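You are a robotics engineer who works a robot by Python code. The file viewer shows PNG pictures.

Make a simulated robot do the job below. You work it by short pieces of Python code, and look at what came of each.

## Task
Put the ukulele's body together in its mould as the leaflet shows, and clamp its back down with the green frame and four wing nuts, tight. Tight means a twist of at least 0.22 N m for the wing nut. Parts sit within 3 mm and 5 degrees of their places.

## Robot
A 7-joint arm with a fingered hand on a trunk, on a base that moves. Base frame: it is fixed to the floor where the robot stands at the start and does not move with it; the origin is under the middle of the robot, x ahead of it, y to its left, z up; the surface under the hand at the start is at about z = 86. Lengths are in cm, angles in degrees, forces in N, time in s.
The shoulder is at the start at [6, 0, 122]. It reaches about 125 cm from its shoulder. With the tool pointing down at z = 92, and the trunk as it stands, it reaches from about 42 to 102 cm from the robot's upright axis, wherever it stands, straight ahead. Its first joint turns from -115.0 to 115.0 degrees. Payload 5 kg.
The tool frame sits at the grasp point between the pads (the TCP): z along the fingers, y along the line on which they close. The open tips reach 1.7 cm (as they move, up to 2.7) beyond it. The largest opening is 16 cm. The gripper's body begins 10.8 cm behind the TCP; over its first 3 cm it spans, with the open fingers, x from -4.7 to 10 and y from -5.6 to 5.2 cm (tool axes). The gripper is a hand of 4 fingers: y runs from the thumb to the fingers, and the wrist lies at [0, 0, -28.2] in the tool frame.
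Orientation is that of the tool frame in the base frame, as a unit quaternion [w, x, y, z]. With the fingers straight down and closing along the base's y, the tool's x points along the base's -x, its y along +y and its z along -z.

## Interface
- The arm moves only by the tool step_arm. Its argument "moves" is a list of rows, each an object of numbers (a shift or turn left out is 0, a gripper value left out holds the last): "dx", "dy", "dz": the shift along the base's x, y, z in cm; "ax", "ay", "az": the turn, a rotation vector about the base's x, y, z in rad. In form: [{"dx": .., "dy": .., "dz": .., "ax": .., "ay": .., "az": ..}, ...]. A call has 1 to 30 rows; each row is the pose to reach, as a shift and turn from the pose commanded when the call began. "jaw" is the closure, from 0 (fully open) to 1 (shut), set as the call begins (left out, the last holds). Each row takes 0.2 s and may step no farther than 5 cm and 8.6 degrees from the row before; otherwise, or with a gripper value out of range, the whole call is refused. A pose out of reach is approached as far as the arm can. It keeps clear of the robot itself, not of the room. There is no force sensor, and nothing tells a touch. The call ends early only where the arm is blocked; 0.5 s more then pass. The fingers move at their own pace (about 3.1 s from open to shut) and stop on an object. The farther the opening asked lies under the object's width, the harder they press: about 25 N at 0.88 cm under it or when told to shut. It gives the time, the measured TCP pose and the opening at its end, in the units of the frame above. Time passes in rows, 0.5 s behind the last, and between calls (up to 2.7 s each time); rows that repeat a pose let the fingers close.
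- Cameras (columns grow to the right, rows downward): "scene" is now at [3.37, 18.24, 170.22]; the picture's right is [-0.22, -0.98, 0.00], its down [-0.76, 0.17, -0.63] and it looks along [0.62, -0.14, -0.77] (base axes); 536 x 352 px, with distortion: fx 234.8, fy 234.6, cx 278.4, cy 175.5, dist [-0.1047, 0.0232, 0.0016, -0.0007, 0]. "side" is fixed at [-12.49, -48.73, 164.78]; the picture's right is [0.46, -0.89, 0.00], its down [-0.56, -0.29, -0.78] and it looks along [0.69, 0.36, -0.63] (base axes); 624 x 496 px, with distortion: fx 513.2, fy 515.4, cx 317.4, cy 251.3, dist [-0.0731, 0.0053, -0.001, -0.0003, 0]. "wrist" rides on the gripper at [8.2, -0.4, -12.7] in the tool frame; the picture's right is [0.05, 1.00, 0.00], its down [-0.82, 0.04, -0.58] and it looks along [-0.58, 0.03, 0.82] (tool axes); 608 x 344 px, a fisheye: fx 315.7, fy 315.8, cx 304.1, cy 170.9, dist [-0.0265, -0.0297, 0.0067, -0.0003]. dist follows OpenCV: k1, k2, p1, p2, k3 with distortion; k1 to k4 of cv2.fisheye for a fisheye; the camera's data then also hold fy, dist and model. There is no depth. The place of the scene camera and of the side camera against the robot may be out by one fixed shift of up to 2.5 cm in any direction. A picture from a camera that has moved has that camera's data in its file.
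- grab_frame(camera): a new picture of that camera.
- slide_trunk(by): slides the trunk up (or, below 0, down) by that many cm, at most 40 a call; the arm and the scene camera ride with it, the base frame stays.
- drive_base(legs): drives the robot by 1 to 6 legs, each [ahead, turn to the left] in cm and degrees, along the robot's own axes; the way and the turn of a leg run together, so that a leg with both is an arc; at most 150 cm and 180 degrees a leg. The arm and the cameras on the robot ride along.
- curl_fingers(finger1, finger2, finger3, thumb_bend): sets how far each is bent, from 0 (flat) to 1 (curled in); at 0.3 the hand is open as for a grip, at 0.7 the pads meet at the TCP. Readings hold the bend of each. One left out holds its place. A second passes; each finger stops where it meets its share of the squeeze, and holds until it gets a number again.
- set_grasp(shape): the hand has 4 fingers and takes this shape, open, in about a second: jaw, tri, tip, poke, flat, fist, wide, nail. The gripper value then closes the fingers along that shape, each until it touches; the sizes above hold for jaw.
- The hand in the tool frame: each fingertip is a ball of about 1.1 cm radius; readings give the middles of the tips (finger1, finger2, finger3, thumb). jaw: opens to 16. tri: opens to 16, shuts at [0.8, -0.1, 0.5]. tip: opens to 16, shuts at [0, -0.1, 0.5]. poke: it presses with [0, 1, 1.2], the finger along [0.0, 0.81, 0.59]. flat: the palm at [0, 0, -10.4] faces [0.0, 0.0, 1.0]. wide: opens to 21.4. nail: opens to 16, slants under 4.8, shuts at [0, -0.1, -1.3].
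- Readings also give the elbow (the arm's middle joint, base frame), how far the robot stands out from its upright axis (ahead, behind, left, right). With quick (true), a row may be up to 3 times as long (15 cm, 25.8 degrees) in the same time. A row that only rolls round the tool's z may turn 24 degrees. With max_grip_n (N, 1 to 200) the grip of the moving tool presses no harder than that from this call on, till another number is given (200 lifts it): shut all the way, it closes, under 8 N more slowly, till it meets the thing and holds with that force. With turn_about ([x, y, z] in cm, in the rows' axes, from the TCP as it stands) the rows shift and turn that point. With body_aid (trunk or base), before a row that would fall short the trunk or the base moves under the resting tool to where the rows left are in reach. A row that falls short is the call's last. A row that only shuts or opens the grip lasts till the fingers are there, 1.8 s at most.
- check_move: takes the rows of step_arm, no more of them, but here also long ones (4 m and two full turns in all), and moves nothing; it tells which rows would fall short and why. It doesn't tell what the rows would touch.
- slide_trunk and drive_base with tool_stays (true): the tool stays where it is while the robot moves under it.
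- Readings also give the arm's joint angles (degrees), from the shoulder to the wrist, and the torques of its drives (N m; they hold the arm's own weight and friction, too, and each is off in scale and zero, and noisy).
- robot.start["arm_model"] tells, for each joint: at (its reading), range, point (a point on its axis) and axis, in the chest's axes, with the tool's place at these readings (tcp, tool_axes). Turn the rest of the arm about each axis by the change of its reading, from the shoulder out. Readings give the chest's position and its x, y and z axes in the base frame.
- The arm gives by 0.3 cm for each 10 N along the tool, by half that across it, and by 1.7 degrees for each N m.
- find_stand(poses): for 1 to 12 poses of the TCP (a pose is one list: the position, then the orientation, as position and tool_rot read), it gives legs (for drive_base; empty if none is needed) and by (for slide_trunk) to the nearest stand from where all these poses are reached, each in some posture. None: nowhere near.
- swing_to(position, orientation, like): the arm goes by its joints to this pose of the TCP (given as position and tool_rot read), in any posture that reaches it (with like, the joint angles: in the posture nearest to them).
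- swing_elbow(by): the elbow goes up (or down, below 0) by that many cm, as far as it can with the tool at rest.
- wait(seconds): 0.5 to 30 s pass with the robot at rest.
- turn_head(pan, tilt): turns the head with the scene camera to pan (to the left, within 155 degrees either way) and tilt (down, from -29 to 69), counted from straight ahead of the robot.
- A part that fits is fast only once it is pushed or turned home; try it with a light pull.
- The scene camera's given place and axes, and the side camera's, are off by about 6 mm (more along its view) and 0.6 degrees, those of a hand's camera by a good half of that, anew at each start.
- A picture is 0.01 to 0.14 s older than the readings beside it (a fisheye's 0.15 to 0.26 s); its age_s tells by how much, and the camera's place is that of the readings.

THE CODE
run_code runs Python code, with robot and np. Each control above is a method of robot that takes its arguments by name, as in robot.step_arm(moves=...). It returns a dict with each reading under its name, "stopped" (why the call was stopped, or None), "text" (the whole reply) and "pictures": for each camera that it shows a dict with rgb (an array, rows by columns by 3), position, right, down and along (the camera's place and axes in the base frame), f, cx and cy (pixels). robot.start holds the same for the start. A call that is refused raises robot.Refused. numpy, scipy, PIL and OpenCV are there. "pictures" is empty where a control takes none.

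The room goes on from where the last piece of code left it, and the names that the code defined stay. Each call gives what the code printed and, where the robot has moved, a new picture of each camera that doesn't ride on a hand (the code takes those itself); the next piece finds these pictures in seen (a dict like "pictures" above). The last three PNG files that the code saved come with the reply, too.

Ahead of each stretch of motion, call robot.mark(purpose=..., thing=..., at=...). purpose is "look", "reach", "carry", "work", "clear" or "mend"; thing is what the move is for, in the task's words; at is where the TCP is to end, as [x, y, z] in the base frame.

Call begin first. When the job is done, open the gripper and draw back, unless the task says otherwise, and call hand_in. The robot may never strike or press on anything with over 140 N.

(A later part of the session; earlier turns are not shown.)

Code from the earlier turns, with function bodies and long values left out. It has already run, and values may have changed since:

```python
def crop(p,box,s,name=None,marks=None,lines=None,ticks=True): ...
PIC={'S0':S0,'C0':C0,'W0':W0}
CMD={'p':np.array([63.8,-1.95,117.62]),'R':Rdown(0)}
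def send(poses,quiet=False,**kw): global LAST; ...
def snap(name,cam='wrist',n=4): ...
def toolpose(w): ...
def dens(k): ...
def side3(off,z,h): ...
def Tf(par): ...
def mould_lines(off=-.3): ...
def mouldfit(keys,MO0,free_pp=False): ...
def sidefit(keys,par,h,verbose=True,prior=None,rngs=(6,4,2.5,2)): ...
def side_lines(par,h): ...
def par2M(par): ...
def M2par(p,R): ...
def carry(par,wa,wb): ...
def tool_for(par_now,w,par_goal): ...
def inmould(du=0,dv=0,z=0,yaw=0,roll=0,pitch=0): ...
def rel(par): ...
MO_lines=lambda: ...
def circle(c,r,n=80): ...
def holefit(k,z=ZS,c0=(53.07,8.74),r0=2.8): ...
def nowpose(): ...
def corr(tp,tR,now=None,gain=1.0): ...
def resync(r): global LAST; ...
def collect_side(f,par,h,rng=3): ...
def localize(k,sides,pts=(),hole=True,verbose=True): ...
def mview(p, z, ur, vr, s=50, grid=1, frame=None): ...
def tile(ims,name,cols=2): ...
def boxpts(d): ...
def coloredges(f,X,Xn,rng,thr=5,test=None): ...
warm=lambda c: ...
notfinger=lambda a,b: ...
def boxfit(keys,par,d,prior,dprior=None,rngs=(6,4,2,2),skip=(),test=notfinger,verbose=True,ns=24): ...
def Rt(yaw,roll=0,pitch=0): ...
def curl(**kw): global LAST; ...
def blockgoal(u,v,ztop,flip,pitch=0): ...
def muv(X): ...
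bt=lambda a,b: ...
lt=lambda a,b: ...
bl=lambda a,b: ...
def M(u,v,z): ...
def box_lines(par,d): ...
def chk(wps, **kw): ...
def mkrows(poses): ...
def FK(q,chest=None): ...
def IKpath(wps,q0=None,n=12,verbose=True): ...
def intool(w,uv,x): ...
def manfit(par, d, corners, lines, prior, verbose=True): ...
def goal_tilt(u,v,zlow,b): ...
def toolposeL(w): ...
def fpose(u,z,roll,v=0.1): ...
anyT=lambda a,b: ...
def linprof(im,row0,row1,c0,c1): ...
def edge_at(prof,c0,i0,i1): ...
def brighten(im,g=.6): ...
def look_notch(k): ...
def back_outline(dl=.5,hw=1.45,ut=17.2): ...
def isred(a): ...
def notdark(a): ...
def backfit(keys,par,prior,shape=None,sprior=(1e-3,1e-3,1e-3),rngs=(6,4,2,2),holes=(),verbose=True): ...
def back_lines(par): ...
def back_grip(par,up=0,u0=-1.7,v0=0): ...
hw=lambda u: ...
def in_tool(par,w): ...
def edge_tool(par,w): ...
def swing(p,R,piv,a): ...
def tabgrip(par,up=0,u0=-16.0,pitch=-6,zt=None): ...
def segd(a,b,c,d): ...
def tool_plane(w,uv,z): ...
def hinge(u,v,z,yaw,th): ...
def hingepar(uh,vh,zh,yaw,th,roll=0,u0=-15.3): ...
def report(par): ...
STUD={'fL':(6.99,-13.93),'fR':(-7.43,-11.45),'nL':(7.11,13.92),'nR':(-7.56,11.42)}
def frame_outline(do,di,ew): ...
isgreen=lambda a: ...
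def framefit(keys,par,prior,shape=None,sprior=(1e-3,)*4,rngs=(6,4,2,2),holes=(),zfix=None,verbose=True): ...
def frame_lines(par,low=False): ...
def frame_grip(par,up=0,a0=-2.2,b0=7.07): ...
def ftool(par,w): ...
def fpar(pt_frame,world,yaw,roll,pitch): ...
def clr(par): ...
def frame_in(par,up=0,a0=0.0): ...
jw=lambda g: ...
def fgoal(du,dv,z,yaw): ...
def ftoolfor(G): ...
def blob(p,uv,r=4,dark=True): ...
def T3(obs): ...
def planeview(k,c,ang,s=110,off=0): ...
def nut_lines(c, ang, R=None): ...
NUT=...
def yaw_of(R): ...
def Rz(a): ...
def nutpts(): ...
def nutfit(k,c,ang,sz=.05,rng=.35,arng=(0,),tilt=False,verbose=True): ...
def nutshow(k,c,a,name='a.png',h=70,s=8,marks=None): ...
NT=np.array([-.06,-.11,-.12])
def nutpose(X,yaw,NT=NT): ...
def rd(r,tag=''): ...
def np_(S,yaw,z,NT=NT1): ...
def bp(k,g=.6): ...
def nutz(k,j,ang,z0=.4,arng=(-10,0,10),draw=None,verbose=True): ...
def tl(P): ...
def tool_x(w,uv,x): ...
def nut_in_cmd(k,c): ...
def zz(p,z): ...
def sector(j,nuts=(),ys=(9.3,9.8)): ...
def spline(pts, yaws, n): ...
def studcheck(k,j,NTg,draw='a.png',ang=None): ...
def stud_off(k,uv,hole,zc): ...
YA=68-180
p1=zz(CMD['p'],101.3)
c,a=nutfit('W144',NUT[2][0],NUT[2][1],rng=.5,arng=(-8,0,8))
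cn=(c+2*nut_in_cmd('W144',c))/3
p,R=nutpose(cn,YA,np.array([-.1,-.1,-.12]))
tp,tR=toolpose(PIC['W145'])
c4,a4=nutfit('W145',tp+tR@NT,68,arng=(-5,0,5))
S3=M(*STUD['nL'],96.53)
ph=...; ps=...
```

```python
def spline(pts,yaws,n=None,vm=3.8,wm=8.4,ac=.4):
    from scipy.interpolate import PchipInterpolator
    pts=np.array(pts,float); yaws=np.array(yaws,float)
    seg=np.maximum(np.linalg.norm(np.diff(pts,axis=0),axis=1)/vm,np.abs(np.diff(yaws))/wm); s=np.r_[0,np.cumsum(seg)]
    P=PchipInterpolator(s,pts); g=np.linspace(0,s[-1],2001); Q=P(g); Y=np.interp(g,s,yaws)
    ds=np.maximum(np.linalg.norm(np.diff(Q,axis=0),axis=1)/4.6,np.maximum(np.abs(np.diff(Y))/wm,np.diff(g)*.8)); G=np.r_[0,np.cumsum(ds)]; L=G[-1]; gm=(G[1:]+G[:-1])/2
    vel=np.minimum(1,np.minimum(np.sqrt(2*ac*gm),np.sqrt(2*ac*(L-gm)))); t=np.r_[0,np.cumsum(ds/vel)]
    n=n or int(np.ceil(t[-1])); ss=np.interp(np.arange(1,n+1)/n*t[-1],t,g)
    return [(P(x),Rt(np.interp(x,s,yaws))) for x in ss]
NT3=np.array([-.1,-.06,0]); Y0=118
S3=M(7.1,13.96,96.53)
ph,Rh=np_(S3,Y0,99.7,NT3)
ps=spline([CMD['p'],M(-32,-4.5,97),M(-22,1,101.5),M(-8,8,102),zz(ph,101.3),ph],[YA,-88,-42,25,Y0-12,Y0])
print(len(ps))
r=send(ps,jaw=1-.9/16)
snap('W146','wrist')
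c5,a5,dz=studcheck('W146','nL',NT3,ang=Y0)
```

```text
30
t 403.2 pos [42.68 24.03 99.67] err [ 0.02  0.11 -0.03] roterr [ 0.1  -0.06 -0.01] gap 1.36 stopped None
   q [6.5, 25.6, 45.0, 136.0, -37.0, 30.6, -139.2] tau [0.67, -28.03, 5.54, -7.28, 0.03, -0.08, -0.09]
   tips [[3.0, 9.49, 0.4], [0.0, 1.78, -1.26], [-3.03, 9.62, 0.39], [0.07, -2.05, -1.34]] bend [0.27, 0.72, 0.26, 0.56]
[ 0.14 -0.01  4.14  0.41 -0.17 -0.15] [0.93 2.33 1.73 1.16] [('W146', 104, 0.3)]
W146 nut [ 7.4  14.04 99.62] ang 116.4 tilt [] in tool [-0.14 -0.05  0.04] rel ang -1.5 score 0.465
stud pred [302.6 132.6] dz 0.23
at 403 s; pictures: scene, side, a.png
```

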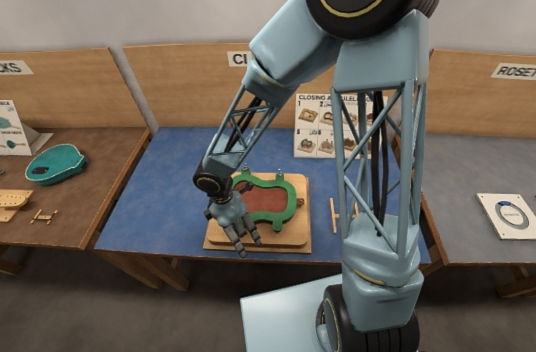

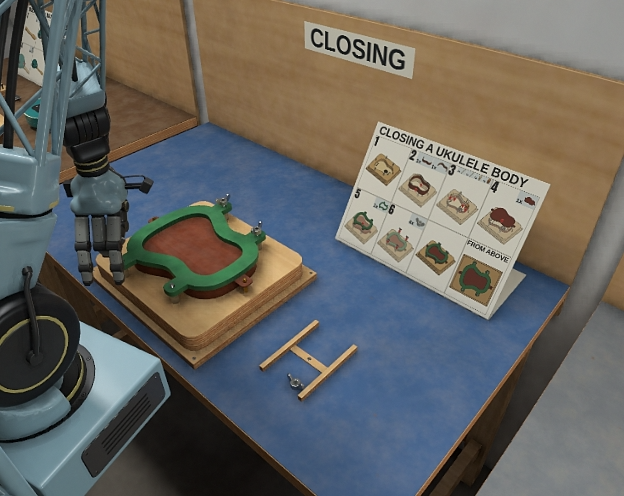

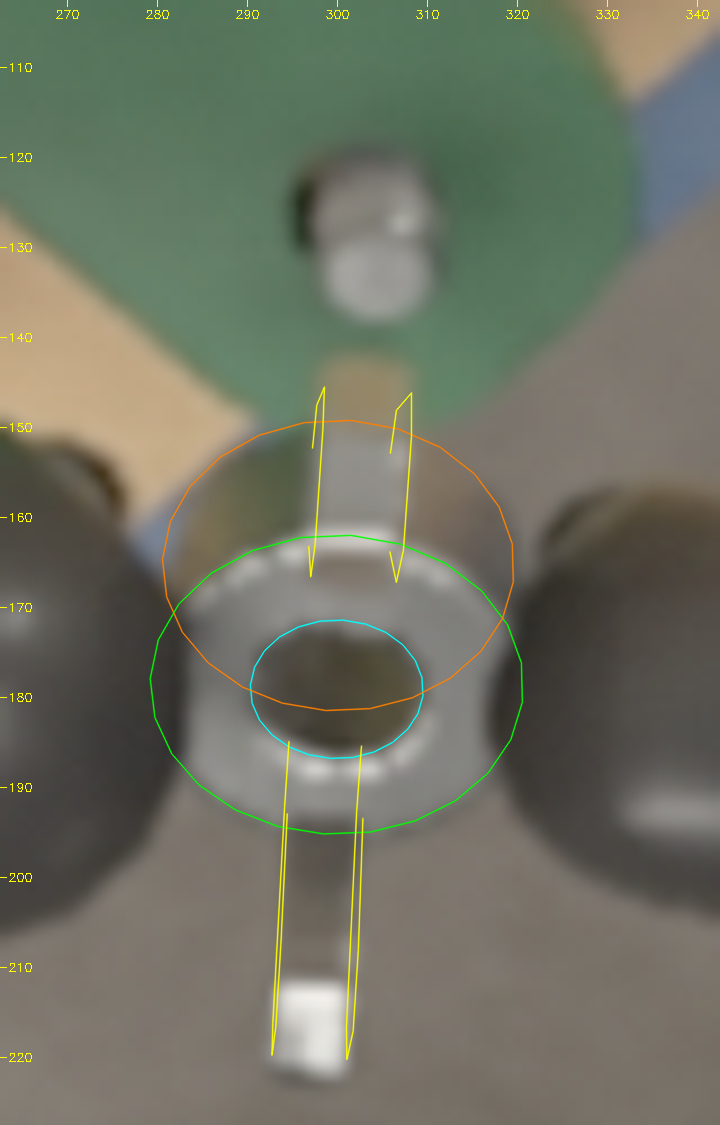

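```python
stud_off('W146',(304.5,133.4),(299.9,179.5),99.7)
w=PIC['W146']; s=tool_plane(w,(304.5,133.4),99.58-96.53); n=tool_plane(w,(299.9,179.5),-1.18)
NT3=np.r_[n[:2],0]
S3c=CMD['p']+CMD['R']@np.r_[s[0],s[1],0]; print(S3c,S3)
r=send([np_(S3c,Y0,z,NT3) for z in (99.0,98.0,97.2,96.8,96.5,96.3,96.17,96.17)])
snap('W147','wrist')
nutz('W147','nL',116,z0=.6,draw='a.png')
a=crop(bp('W146'),(260,125,340,225),8); b=crop(bp('W147'),(260,125,340,225),8); tile([a,b],'b.png')
```

```text
W146 true z 99.5 stud [0.07 0.16 2.97] nut [-0.05 -0.06 -1.18] diff [0.13 0.22]
W146 true z 99.6 stud [0.02 0.16 3.07] nut [-0.05 -0.06 -1.18] diff [0.07 0.22]
W146 true z 99.7 stud [-0.04  0.17  3.17] nut [-0.05 -0.06 -1.18] diff [0.02 0.22]
[42.53 23.82 99.7 ] [42.67 24.04 96.53]
t 405.1 pos [42.64 23.9  96.09] err [ 0.13  0.16 -0.08] roterr [-0.06 -0.1  -0.01] gap 1.36 stopped None
   q [1.6, 28.9, 39.2, 136.7, -43.2, 26.6, -133.8] tau [1.49, -29.16, 4.81, -4.52, 0.14, 0.54, -0.09]
   tips [[3.0, 9.49, 0.4], [-0.09, 1.56, -1.19], [-2.95, 9.39, 0.42], [0.07, -2.05, -1.34]] bend [0.27, 0.72, 0.27, 0.57]
[-0.03  0.05  4.07  0.01 -0.25 -0.04] [0.93 2.33 1.73 1.16] [('W147', 89, 0.32)]
W147 nut [ 6.88 13.99 96.37] ang 116.0 tilt [] in tool [ 0.07 -0.03 -0.27] rel ang -2.0 score 0.403
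W147 nut underside over frame 0.46 lateral [-0.09 -0.05] wing angle 116.0 tool over frame 0.32
at 405 s; pictures: scene, side, a.png, b.png
```

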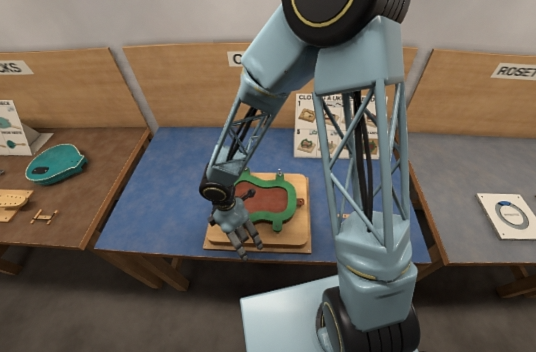

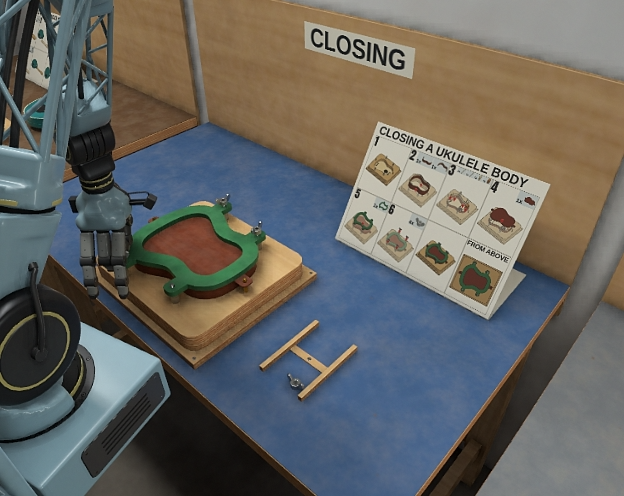

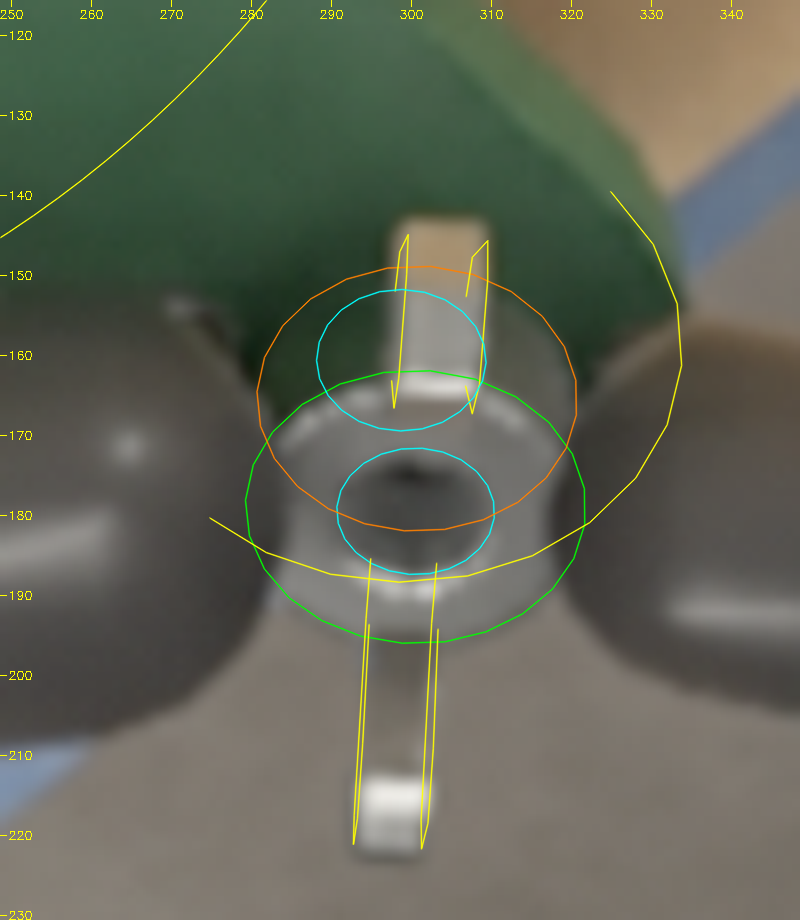

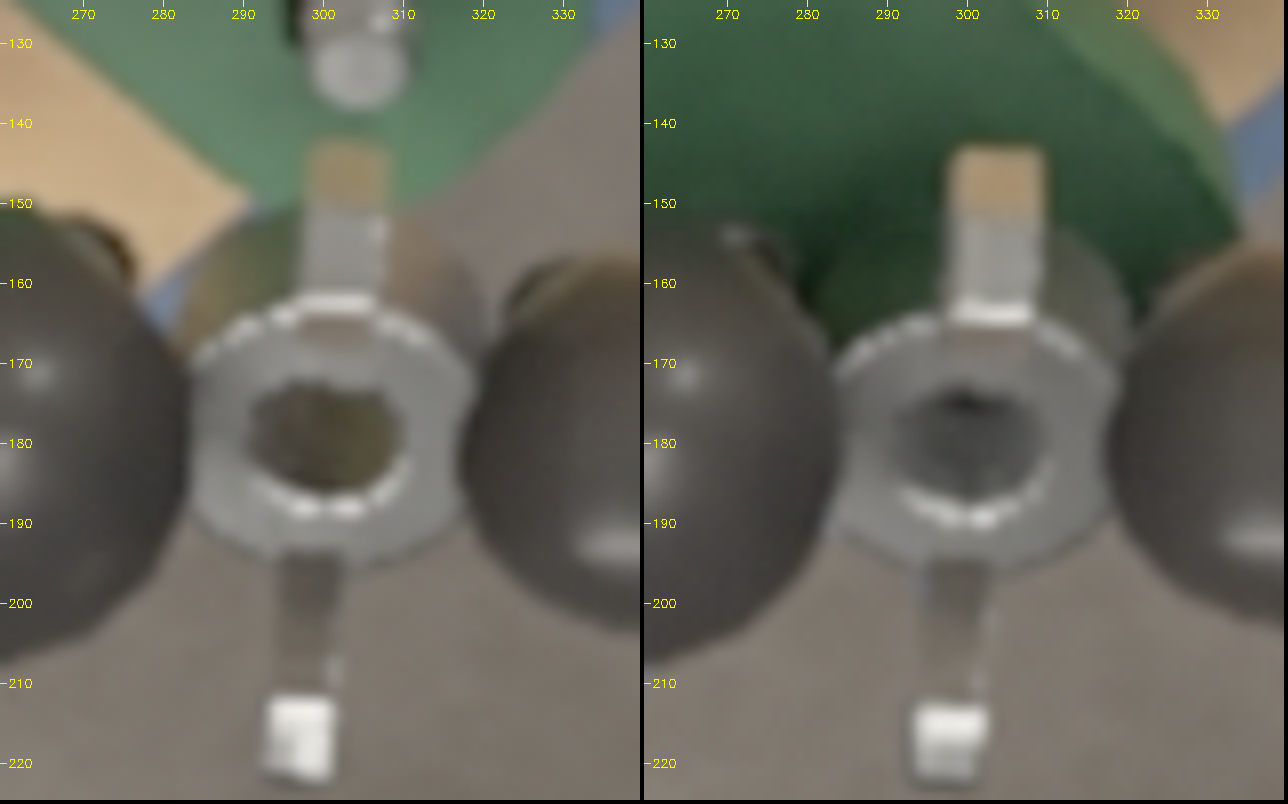

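```python
S3t=S3c.copy(); S3t[:2]=(S3c[:2]+S3[:2])/2
robot.mark(purpose='work',thing='wing nut',at=list(np.round(np_(S3t,-27,96.0,NT3)[0],2)))
ys=np.linspace(Y0,-27,19)[1:]
ps=[np_(S3c+(S3t-S3c)*min(1,i/8),y,96.13-0.1*i/17,NT3) for i,y in enumerate(ys)]
r=send(ps+[ps[-1]]+[np_(S3t,-27,z,NT3) for z in (96.3,96.6,96.6)])
snap('W148','wrist')
crop(bp('W148'),(240,100,360,240),8,'b.png')
nutz('W148','nL',-27+20,z0=.4,arng=np.arange(-30,31,5),draw='a.png')
```

```text
t 409.7 pos [42.61 23.99 96.51] err [ 0.03 -0.01 -0.09] roterr [-0.05 -0.22 -0.29] gap 1.2 stopped None
   q [-31.1, 23.1, 2.5, 136.5, -3.4, 20.5, -26.0] tau [1.77, -32.46, -0.31, -5.98, -0.09, 0.44, 0.03]
   tips [[3.0, 9.49, 0.4], [-0.09, 1.56, -1.19], [-2.95, 9.39, 0.42], [0.03, -1.87, -1.37]] bend [0.27, 0.72, 0.27, 0.57]
[-0.12  0.06  4.35 -0.03 -0.27  0.3 ] [0.93 2.33 1.73 1.16] [('W148', 141, 0.4)]
W148 nut [ 6.89 14.02 96.41] ang -2.0 tilt [] in tool [-0.07 -0.    0.23] rel ang 25.3 score 0.36
W148 nut underside over frame 0.35 lateral [-0.02 -0.04] wing angle -2.0 tool over frame 0.63
at 410 s; pictures: scene, side, b.png, a.png
```

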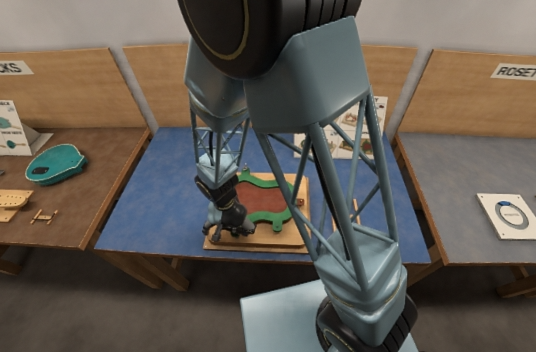

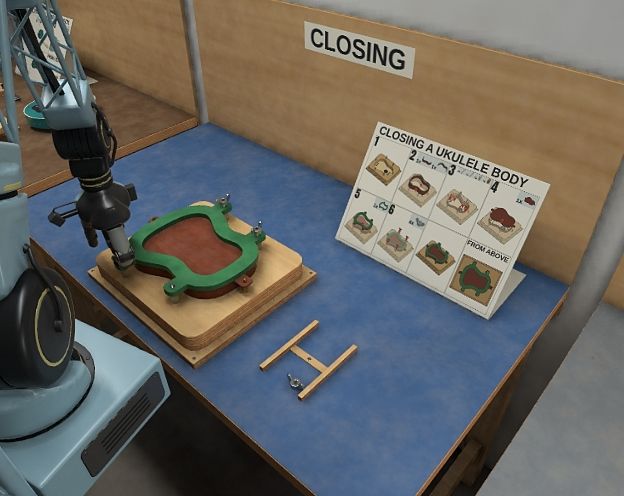

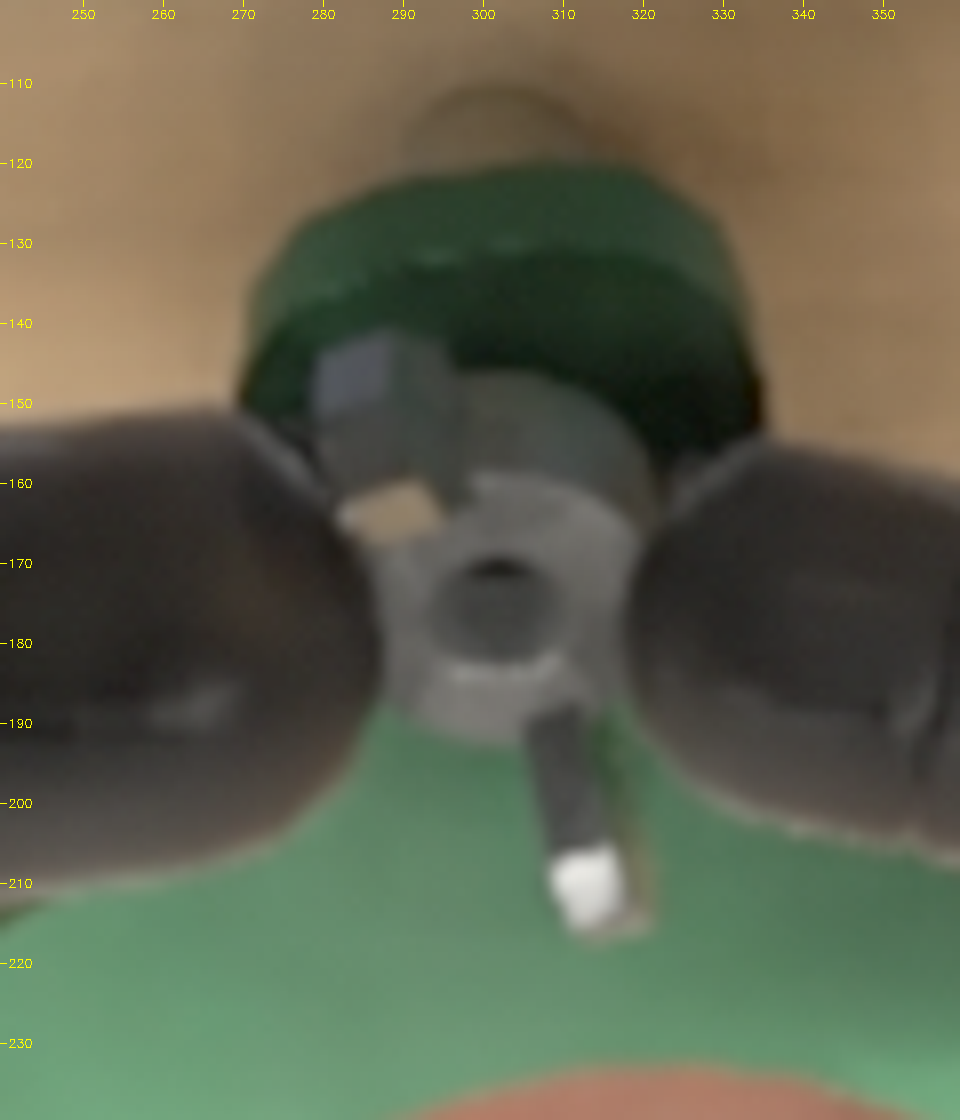

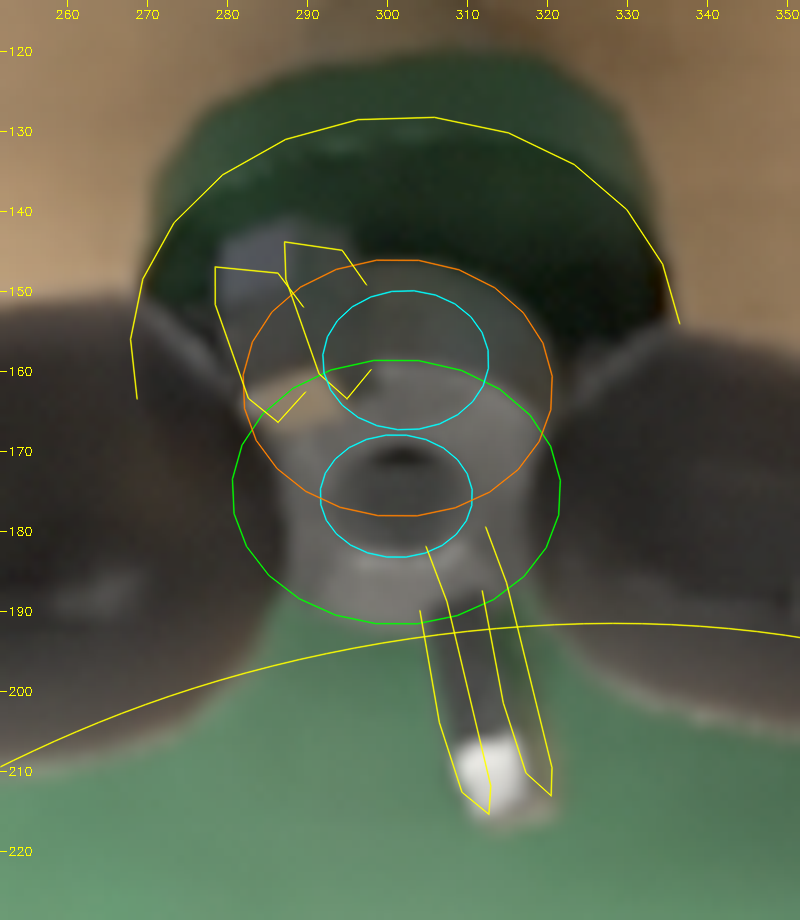

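```python
YA=-94
ph,Rh=nutpose(NUT[3][0],YA); ph[2]=89.6
p1=zz(CMD['p'],101.3)
psA=spline([CMD['p'],p1,M(-10,9,102),M(-29,6.5,98.5),M(-36,7,93),ph],[-27,-29,-55,-82,-92,YA])
S4=M(-7.56,11.46,96.53)
p4,R4=np_(S4,-183,99.7,NT)
print(len(psA),np.hypot(*ph[:2]),np.hypot(*S4[:2]))
r=chk(psA[3::4]+[psA[-1],(zz(ph,85.85),Rh),(M(-28,6,100),Rt(-120)),(zz(p4,101),R4)]+[np_(S4,y,96.1,NT) for y in np.arange(-183,-334,-15)])
print([(j['at'],j['range']) for j in robot.start['arm_model']['joints']] if 'joints' in robot.start['arm_model'] else robot.start['arm_model'])
```

```text
16 43.04005027727702 42.32078031308962
20 would fall short: row 20 (row 20: joint 4, 7 at its end (1 is at the shoulder); short by 0.0 cm and 7.0 degrees; another posture of the arm reaches the last pose; with body_aid the robot looks for a place from which the rows are in reach)
fingertips at the last pose, as now bent (base frame): [[34.2, 16.4, 95.7], [40.5, 10.8, 97.3], [39.6, 19.1, 95.7], [42.1, 7.7, 97.5]]
{'at': [19.51, 16.67, 20.81, 109.52, -7.06, 55.04, -85.45], 'range': [[-112.0, 112.0], [-18.0, 155.0], [-147.0, 147.0], [2.0, 147.0], [-164.0, 164.0], [-115.0, 115.0], [-172.0, 172.0]], 'point': [[5.99, -0.01, -9.99], [5.99, -0.01, 0.01], [10.04, -1.44, 14.35], [23.65, -4.64, 46.67], [38.18, -4.01, 41.74], [63.79, -1.95, 23.79], [63.79, -1.94, 16.79]], 'axis': [[0.0001, 0.0, -1.0], [0.334, 0.9426, 0.0001], [0.2703, -0.0959, 0.958], [-0.0086, 0.9948, 0.102], [0.8171, 0.0657, -0.5728], [-0.0794, 0.9968, 0.0012], [0.0003, 0.0012, -1.0]], 'slides': [False, False, False, False, False, False, False], 'tcp': [63.79, -1.91, -4.38], 'tool_axes': [[-1.0, -0.0001, -0.0003], [-0.0001, 1.0, 0.0012], [0.0003, 0.0012, -1.0]]}
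at 410 s; pictures: scene, side
```

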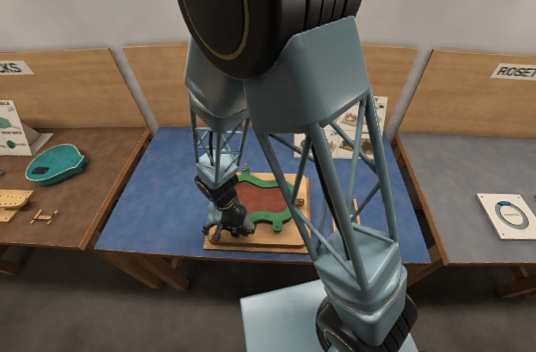

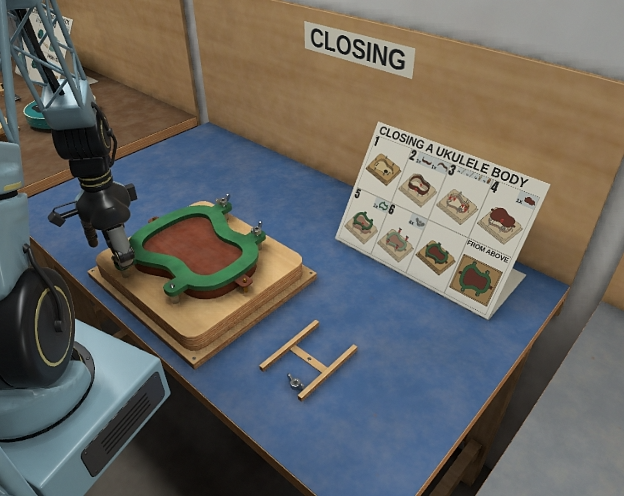

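```python
robot.mark(purpose='reach',thing='wing nut',at=list(np.round(ph,1)))
r=send([(CMD['p'].copy(),CMD['R'].copy())]+psA+[psA[-1]]*2,jaw=1-3.1/16)
snap('W149','wrist')
c,a=nutfit('W149',NUT[3][0],NUT[3][1],rng=.5,arng=(-16,-8,0,8,16))
RL=[(np.array([M(u+d,v,87.0) for d,v in ((-.4,-7.2),(-.4,0),(-.4,4),(-.4,8.7),(.4,8.7),(.4,4),(.4,0),(.4,-7.2),(-.4,-7.2))]),(255,0,0)) for u in (-29.46,-39.5)]
crop(bp('W149'),(0,0,608,344),3,'a.png',lines=nut_lines(c,a)+RL)
```

```text
t 414.8 pos [ 38.17 -19.93  89.65] err [0.06 0.07 0.05] roterr [-0.07  0.25  0.19] gap 3.14 stopped None
   q [26.2, 30.2, -6.2, 143.9, 23.9, 6.9, -51.2] tau [0.52, -32.81, -0.01, -2.4, -0.05, -0.22, -0.01]
   tips [[2.93, 12.2, -1.28], [0.02, 2.62, -1.2], [-3.06, 12.36, -1.4], [0.05, -2.79, -1.4]] bend [0.03, 0.67, 0.01, 0.52]
W149 nut [-36.83   7.16  86.02] ang 74.0 tilt [] in tool [-0.11 -0.07  3.7 ] rel ang -12.0 score 0.711
at 415 s; pictures: scene, side, a.png
```

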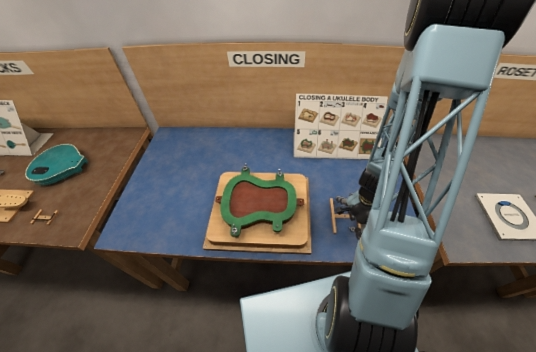

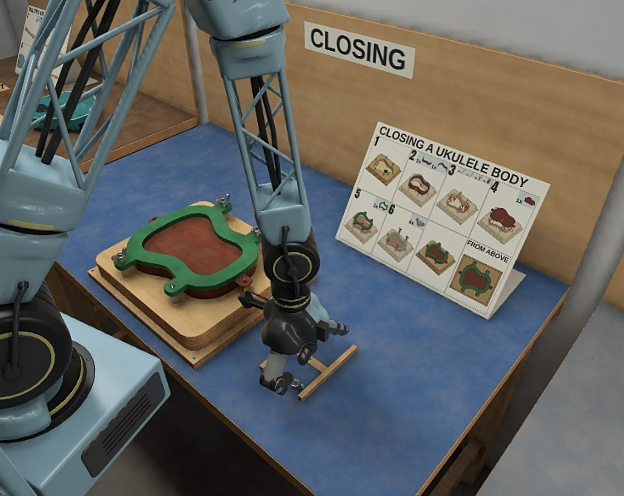

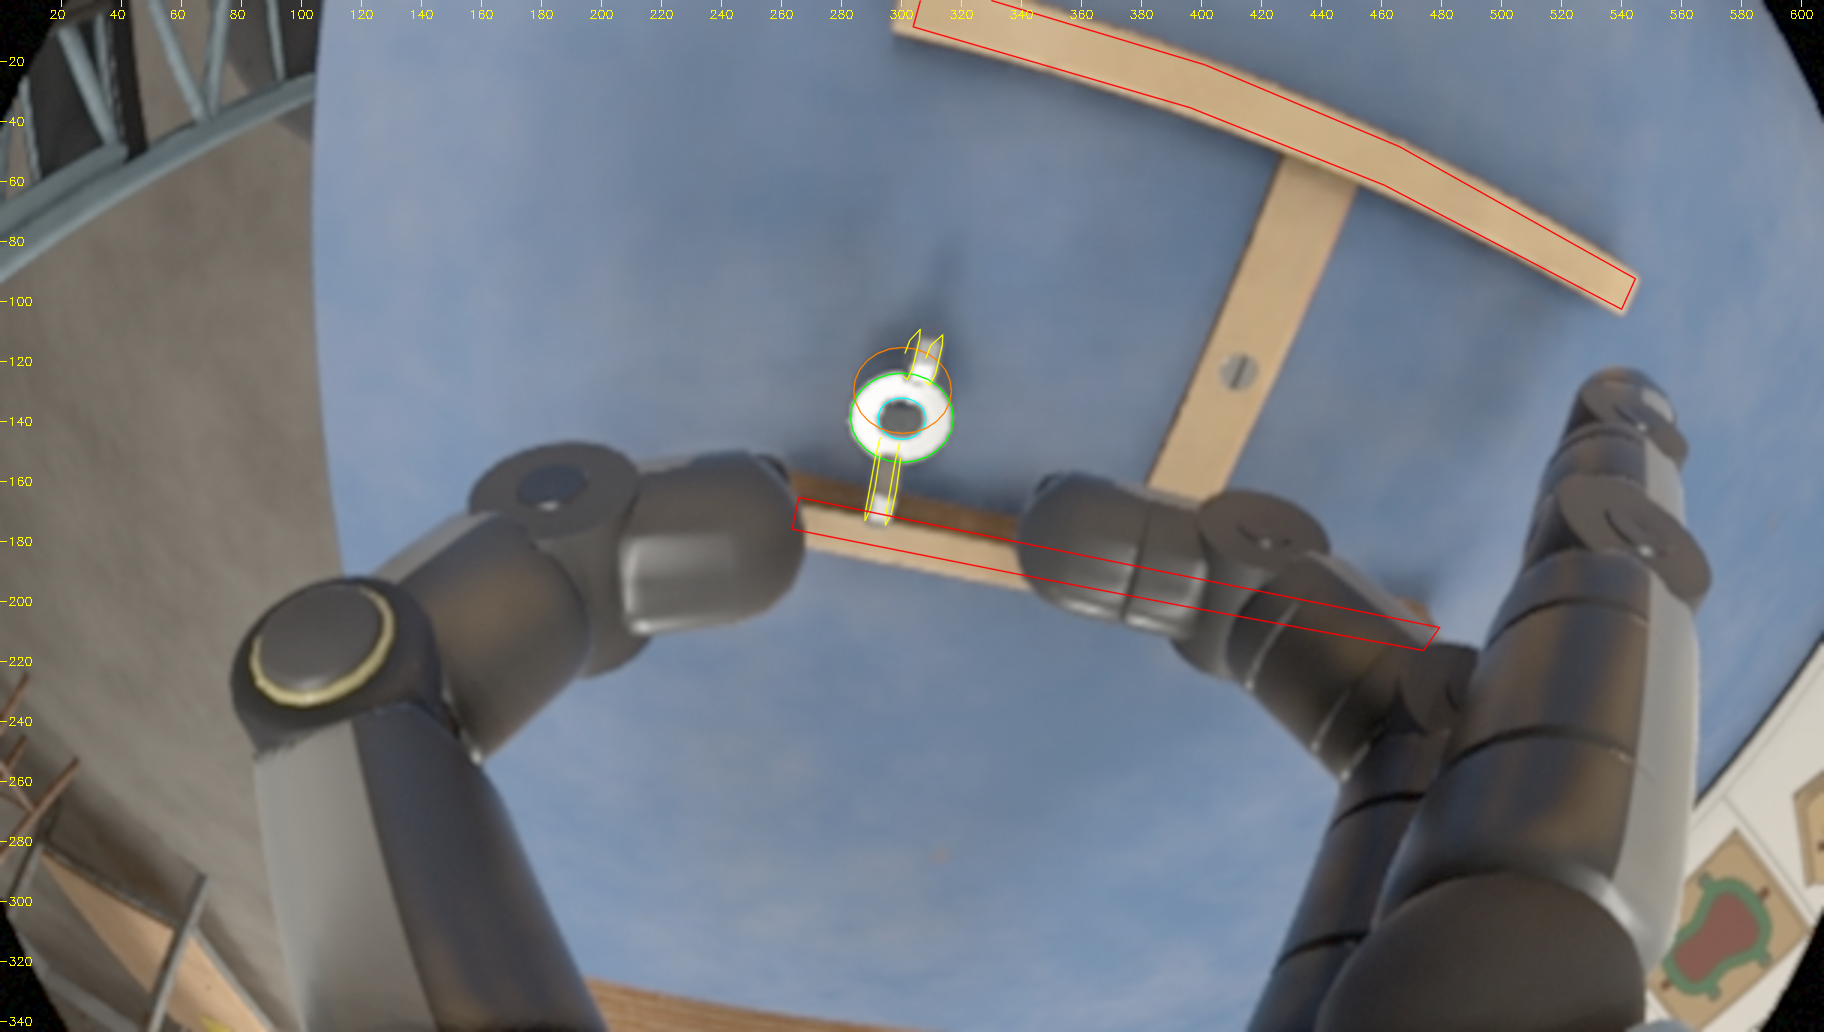

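```python
cn=(c+2*nut_in_cmd('W149',c))/3
YA=-94.4
p,R=nutpose(cn,YA,np.array([-.1,-.1,-.12]))
print([muv(p+R@np.array([x,12.3,0])).round(2) for x in (3,-3)])
robot.mark(purpose='reach',thing='wing nut',at=list(np.round(zz(p,85.85),1)))
r=send([(zz(p,z),R) for z in (89.0,88.0,87.1,86.4,86.0,85.85)])
assert not r['stopped'] and r['position'][2]<86.1
robot.mark(purpose='carry',thing='wing nut',at=list(np.round(M(*STUD['nR'],99.8),1)))
r=send([(zz(p,85.85),R)]*4+[(zz(p,z),R) for z in (86.65,87.45,88.25,89.05,89.05,89.05)],jaw=1,max_grip_n=7)
snap('W150','wrist')
tp,tR=toolpose(PIC['W150'])
c4,a4=nutfit('W150',tp+tR@NT,74,arng=(-5,0,5))
nutfit('W150',tp+tR@NT,a4,tilt=True)
crop(bp('W150'),(200,100,400,260),7,'a.png',lines=nut_lines(c4,a4))
```

```text
[array([-31.45,  -4.53,  85.82]), array([-37.35,  -5.63,  85.82])]
t 416.2 pos [ 38.03 -19.99  85.8 ] err [-0.07  0.04 -0.05] roterr [-0.23  0.41  0.1 ] gap 3.13 stopped None
   q [30.7, 35.8, -1.4, 143.3, 24.3, 1.2, -51.5] tau [0.63, -34.86, -0.35, -0.78, -0.04, -0.23, -0.07]
   tips [[2.93, 12.2, -1.28], [0.02, 2.62, -1.2], [-3.06, 12.36, -1.4], [0.05, -2.79, -1.4]] bend [0.03, 0.68, 0.01, 0.52]
t 418.5 pos [ 38.11 -20.02  89.02] err [ 0.01  0.01 -0.03] roterr [-0.07  0.41  0.1 ] gap 1.39 stopped None
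   q [27.3, 31.0, -5.2, 143.9, 23.6, 5.9, -50.6] tau [-0.19, -32.55, -0.23, -2.85, -0.03, -0.05, -0.03]
   tips [[3.03, 10.1, 0.18], [0.04, 1.6, -1.24], [-2.97, 10.15, 0.3], [-0.04, -2.09, -1.38]] bend [0.19, 0.72, 0.21, 0.56]
W150 nut [-36.83   7.09  89.18] ang 69.9 tilt [] in tool [-0.13 -0.03 -0.08] rel ang -15.7 score 0.575
W150 nut [-36.79   7.15  89.2 ] ang 70.2 tilt [1.8 2.1] in tool [-0.09 -0.09 -0.1 ] rel ang -15.4 score 0.581
at 419 s; pictures: scene, side, a.png
```

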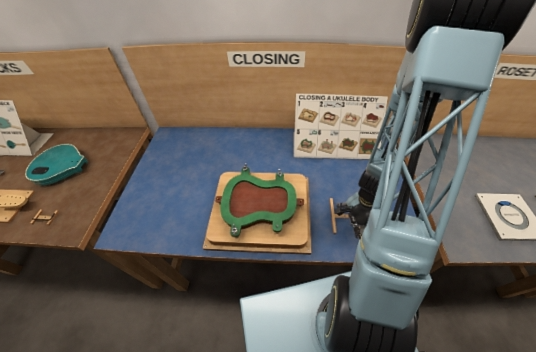

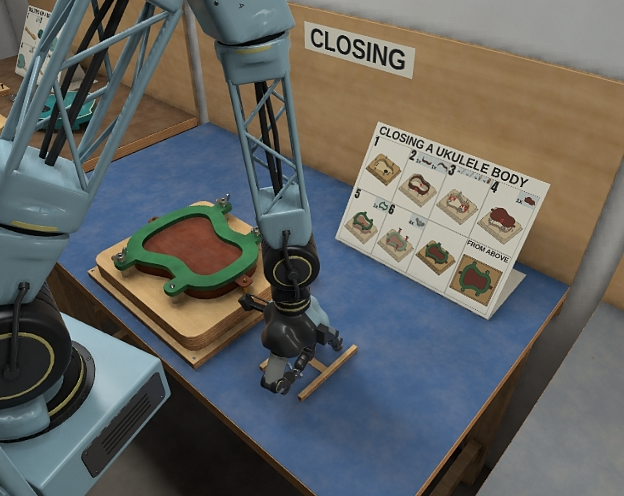

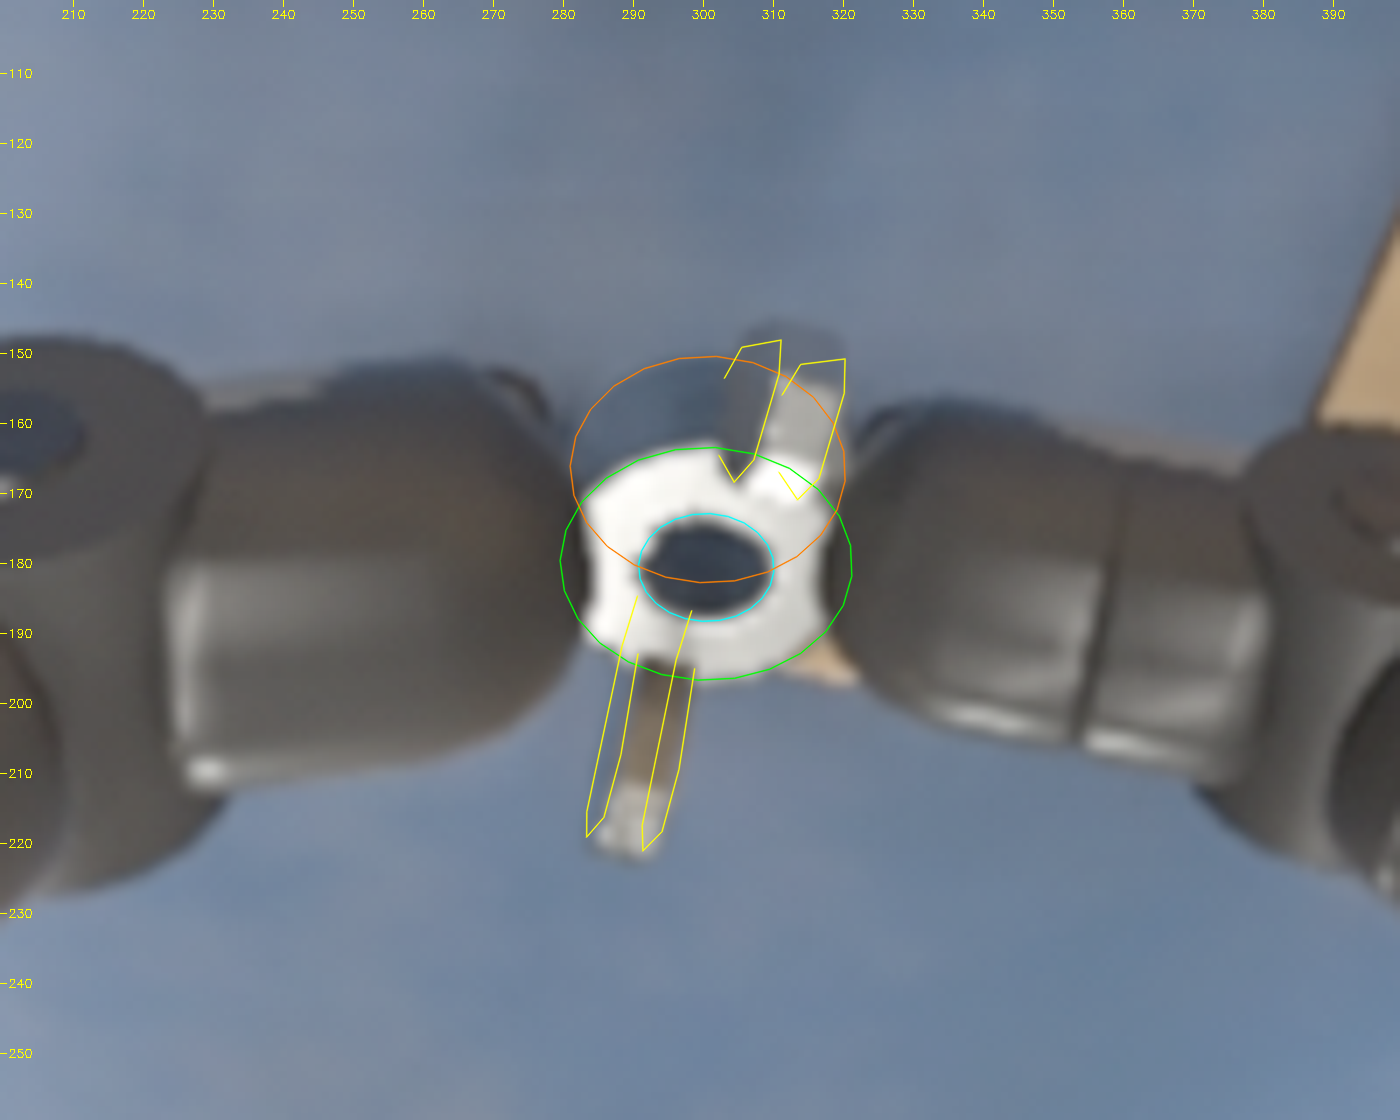

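```python
NT4=np.array([-.1,-.04,0]); Y0=-183
ph,Rh=np_(S4,Y0,99.7,NT4)
ps=spline([CMD['p'],M(-34,5.8,96),M(-24,7,100.5),M(-12,10,101.2),ph],[YA,-110,-138,-170,Y0])
print(len(ps),[round(np.hypot(*p[:2]),1) for p,R in ps])
rr=chk(ps[1::2]+[ps[-1]])
assert 'every row' in rr['text']
r=send(ps+[ps[-1]]*2,jaw=1-.9/16)
snap('W151','wrist')
c5,a5,dz=studcheck('W151','nR',NT4,ang=Y0-15)
```

```text
13 [np.float64(43.2), np.float64(43.6), np.float64(43.7), np.float64(43.4), np.float64(42.9), np.float64(42.3), np.float64(41.9), np.float64(41.6), np.float64(41.5), np.float64(41.7), np.float64(42.1), np.float64(42.3), np.float64(42.4)]
7 every row is in reach
fingertips at the last pose, as now bent (base frame): [[43.9, -1.1, 99.5], [41.3, 7.6, 100.9], [37.9, -0.7, 99.5], [41.5, 11.3, 101.1]]
t 421.6 pos [41.4   9.27 99.48] err [-0.    0.09 -0.22] roterr [0.35 0.22 0.02] gap 1.39 stopped None
   q [-33.2, 15.0, -20.4, 145.4, 15.3, 21.3, 92.4] tau [0.49, -23.93, -0.22, -6.33, 0.07, -0.1, 0.04]
   tips [[3.03, 10.1, 0.18], [0.04, 1.6, -1.24], [-2.97, 10.15, 0.3], [-0.04, -2.09, -1.38]] bend [0.19, 0.72, 0.21, 0.56]
[ 0.11  0.2   4.11  0.32 -0.1  -0.39] [0.93 2.33 1.73 1.16] [('W151', 111, 0.52)]
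W151 nut [-7.54 11.76 99.66] ang -199.2 tilt [] in tool [-0.22  0.01  0.01] rel ang -16.2 score 0.348
stud pred [303.7 132.9] dz 0.2
at 422 s; pictures: scene, side, a.png
```

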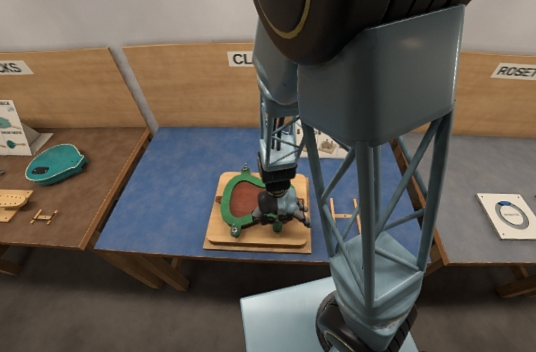

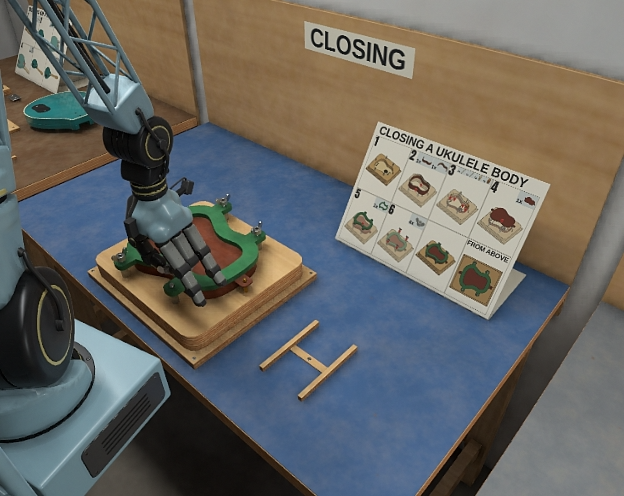

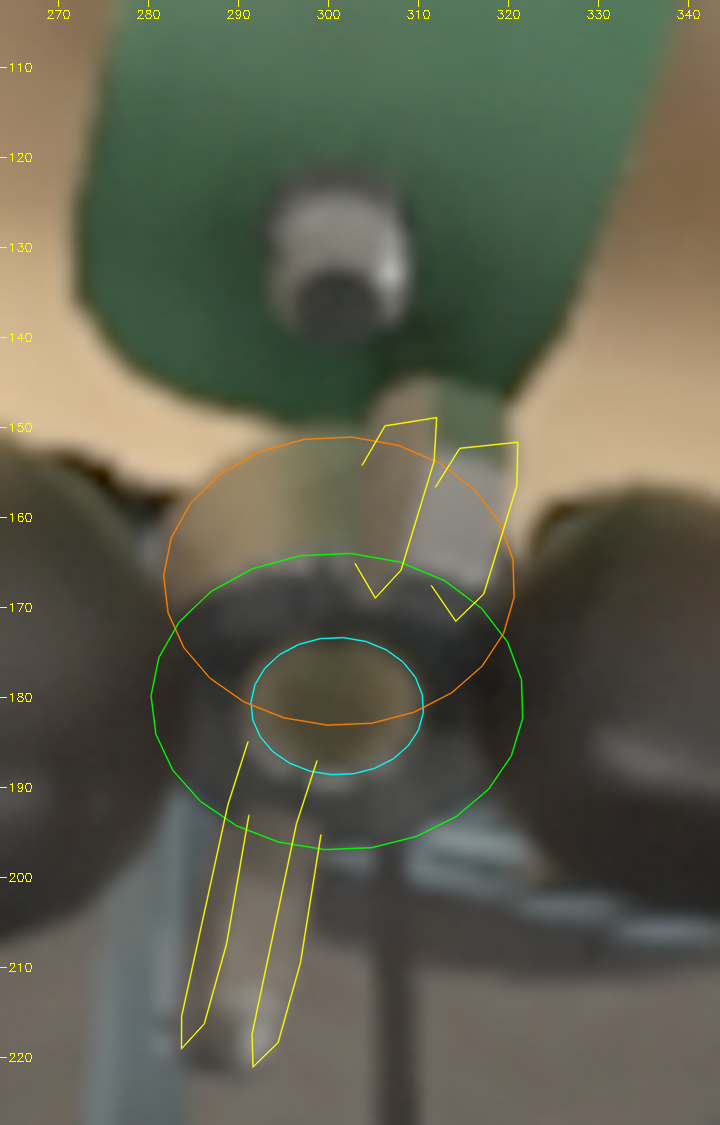

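```python
w=PIC['W151']; zt=toolpose(w)[0][2]-dz; print(toolpose(w)[0],zt)
stud_off('W151',(301.0,136.8),(300.3,180.7),99.6)
s=tool_plane(w,(301.0,136.8),(zt+99.55)/2-96.53); n=tool_plane(w,(300.3,180.7),-1.18); print(s,n)
NT4=np.r_[n[:2],0]
S4c=CMD['p']+CMD['R']@np.r_[s[0],s[1],0]; print(S4c,S4)
r=send([np_(S4c,Y0,z,NT4) for z in (99.0,98.0,97.2,96.8,96.5,96.3,96.17,96.17)])
snap('W152','wrist')
nutz('W152','nR',-199,z0=.6,draw='a.png')
a=crop(bp('W151'),(260,125,340,225),8); b=crop(bp('W152'),(260,125,340,225),8); tile([a,b],'b.png')
```

```text
[41.24  9.32 99.67] 99.47062396112345
W151 true z 99.4 stud [-0.1  -0.03  2.87] nut [-0.12 -0.03 -1.18] diff [0.02 0.01]
W151 true z 99.5 stud [-0.16 -0.02  2.97] nut [-0.12 -0.03 -1.18] diff [-0.04  0.01]
W151 true z 99.6 stud [-0.21 -0.02  3.07] nut [-0.12 -0.03 -1.18] diff [-0.09  0.01]
[-0.16 -0.02  2.98] [-0.12 -0.03 -1.18]
[41.24  9.21 99.7 ] [41.3   9.23 96.53]
t 423.6 pos [41.31  9.28 96.08] err [-0.05  0.11 -0.09] roterr [0.46 0.1  0.02] gap 1.38 stopped None
   q [-28.3, 19.8, -15.4, 146.0, 20.8, 15.9, 87.0] tau [0.0, -26.63, -0.78, -4.87, -0.06, 0.0, 0.09]
   tips [[3.03, 10.1, 0.18], [0.04, 1.6, -1.24], [-2.97, 10.15, 0.3], [-0.09, -2.05, -1.53]] bend [0.19, 0.72, 0.21, 0.57]
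[ 0.06  0.06  4.04  0.35 -0.13 -0.03] [0.93 2.33 1.73 1.16] [('W152', 101, 0.56)]
W152 nut [-7.54 11.47 96.38] ang -200.0 tilt [] in tool [ 0.04  0.02 -0.21] rel ang -17.0 score 0.329
W152 nut underside over frame 0.65 lateral [-0.   -0.03] wing angle -200.0 tool over frame 0.39
at 424 s; pictures: scene, side, a.png, b.png
```

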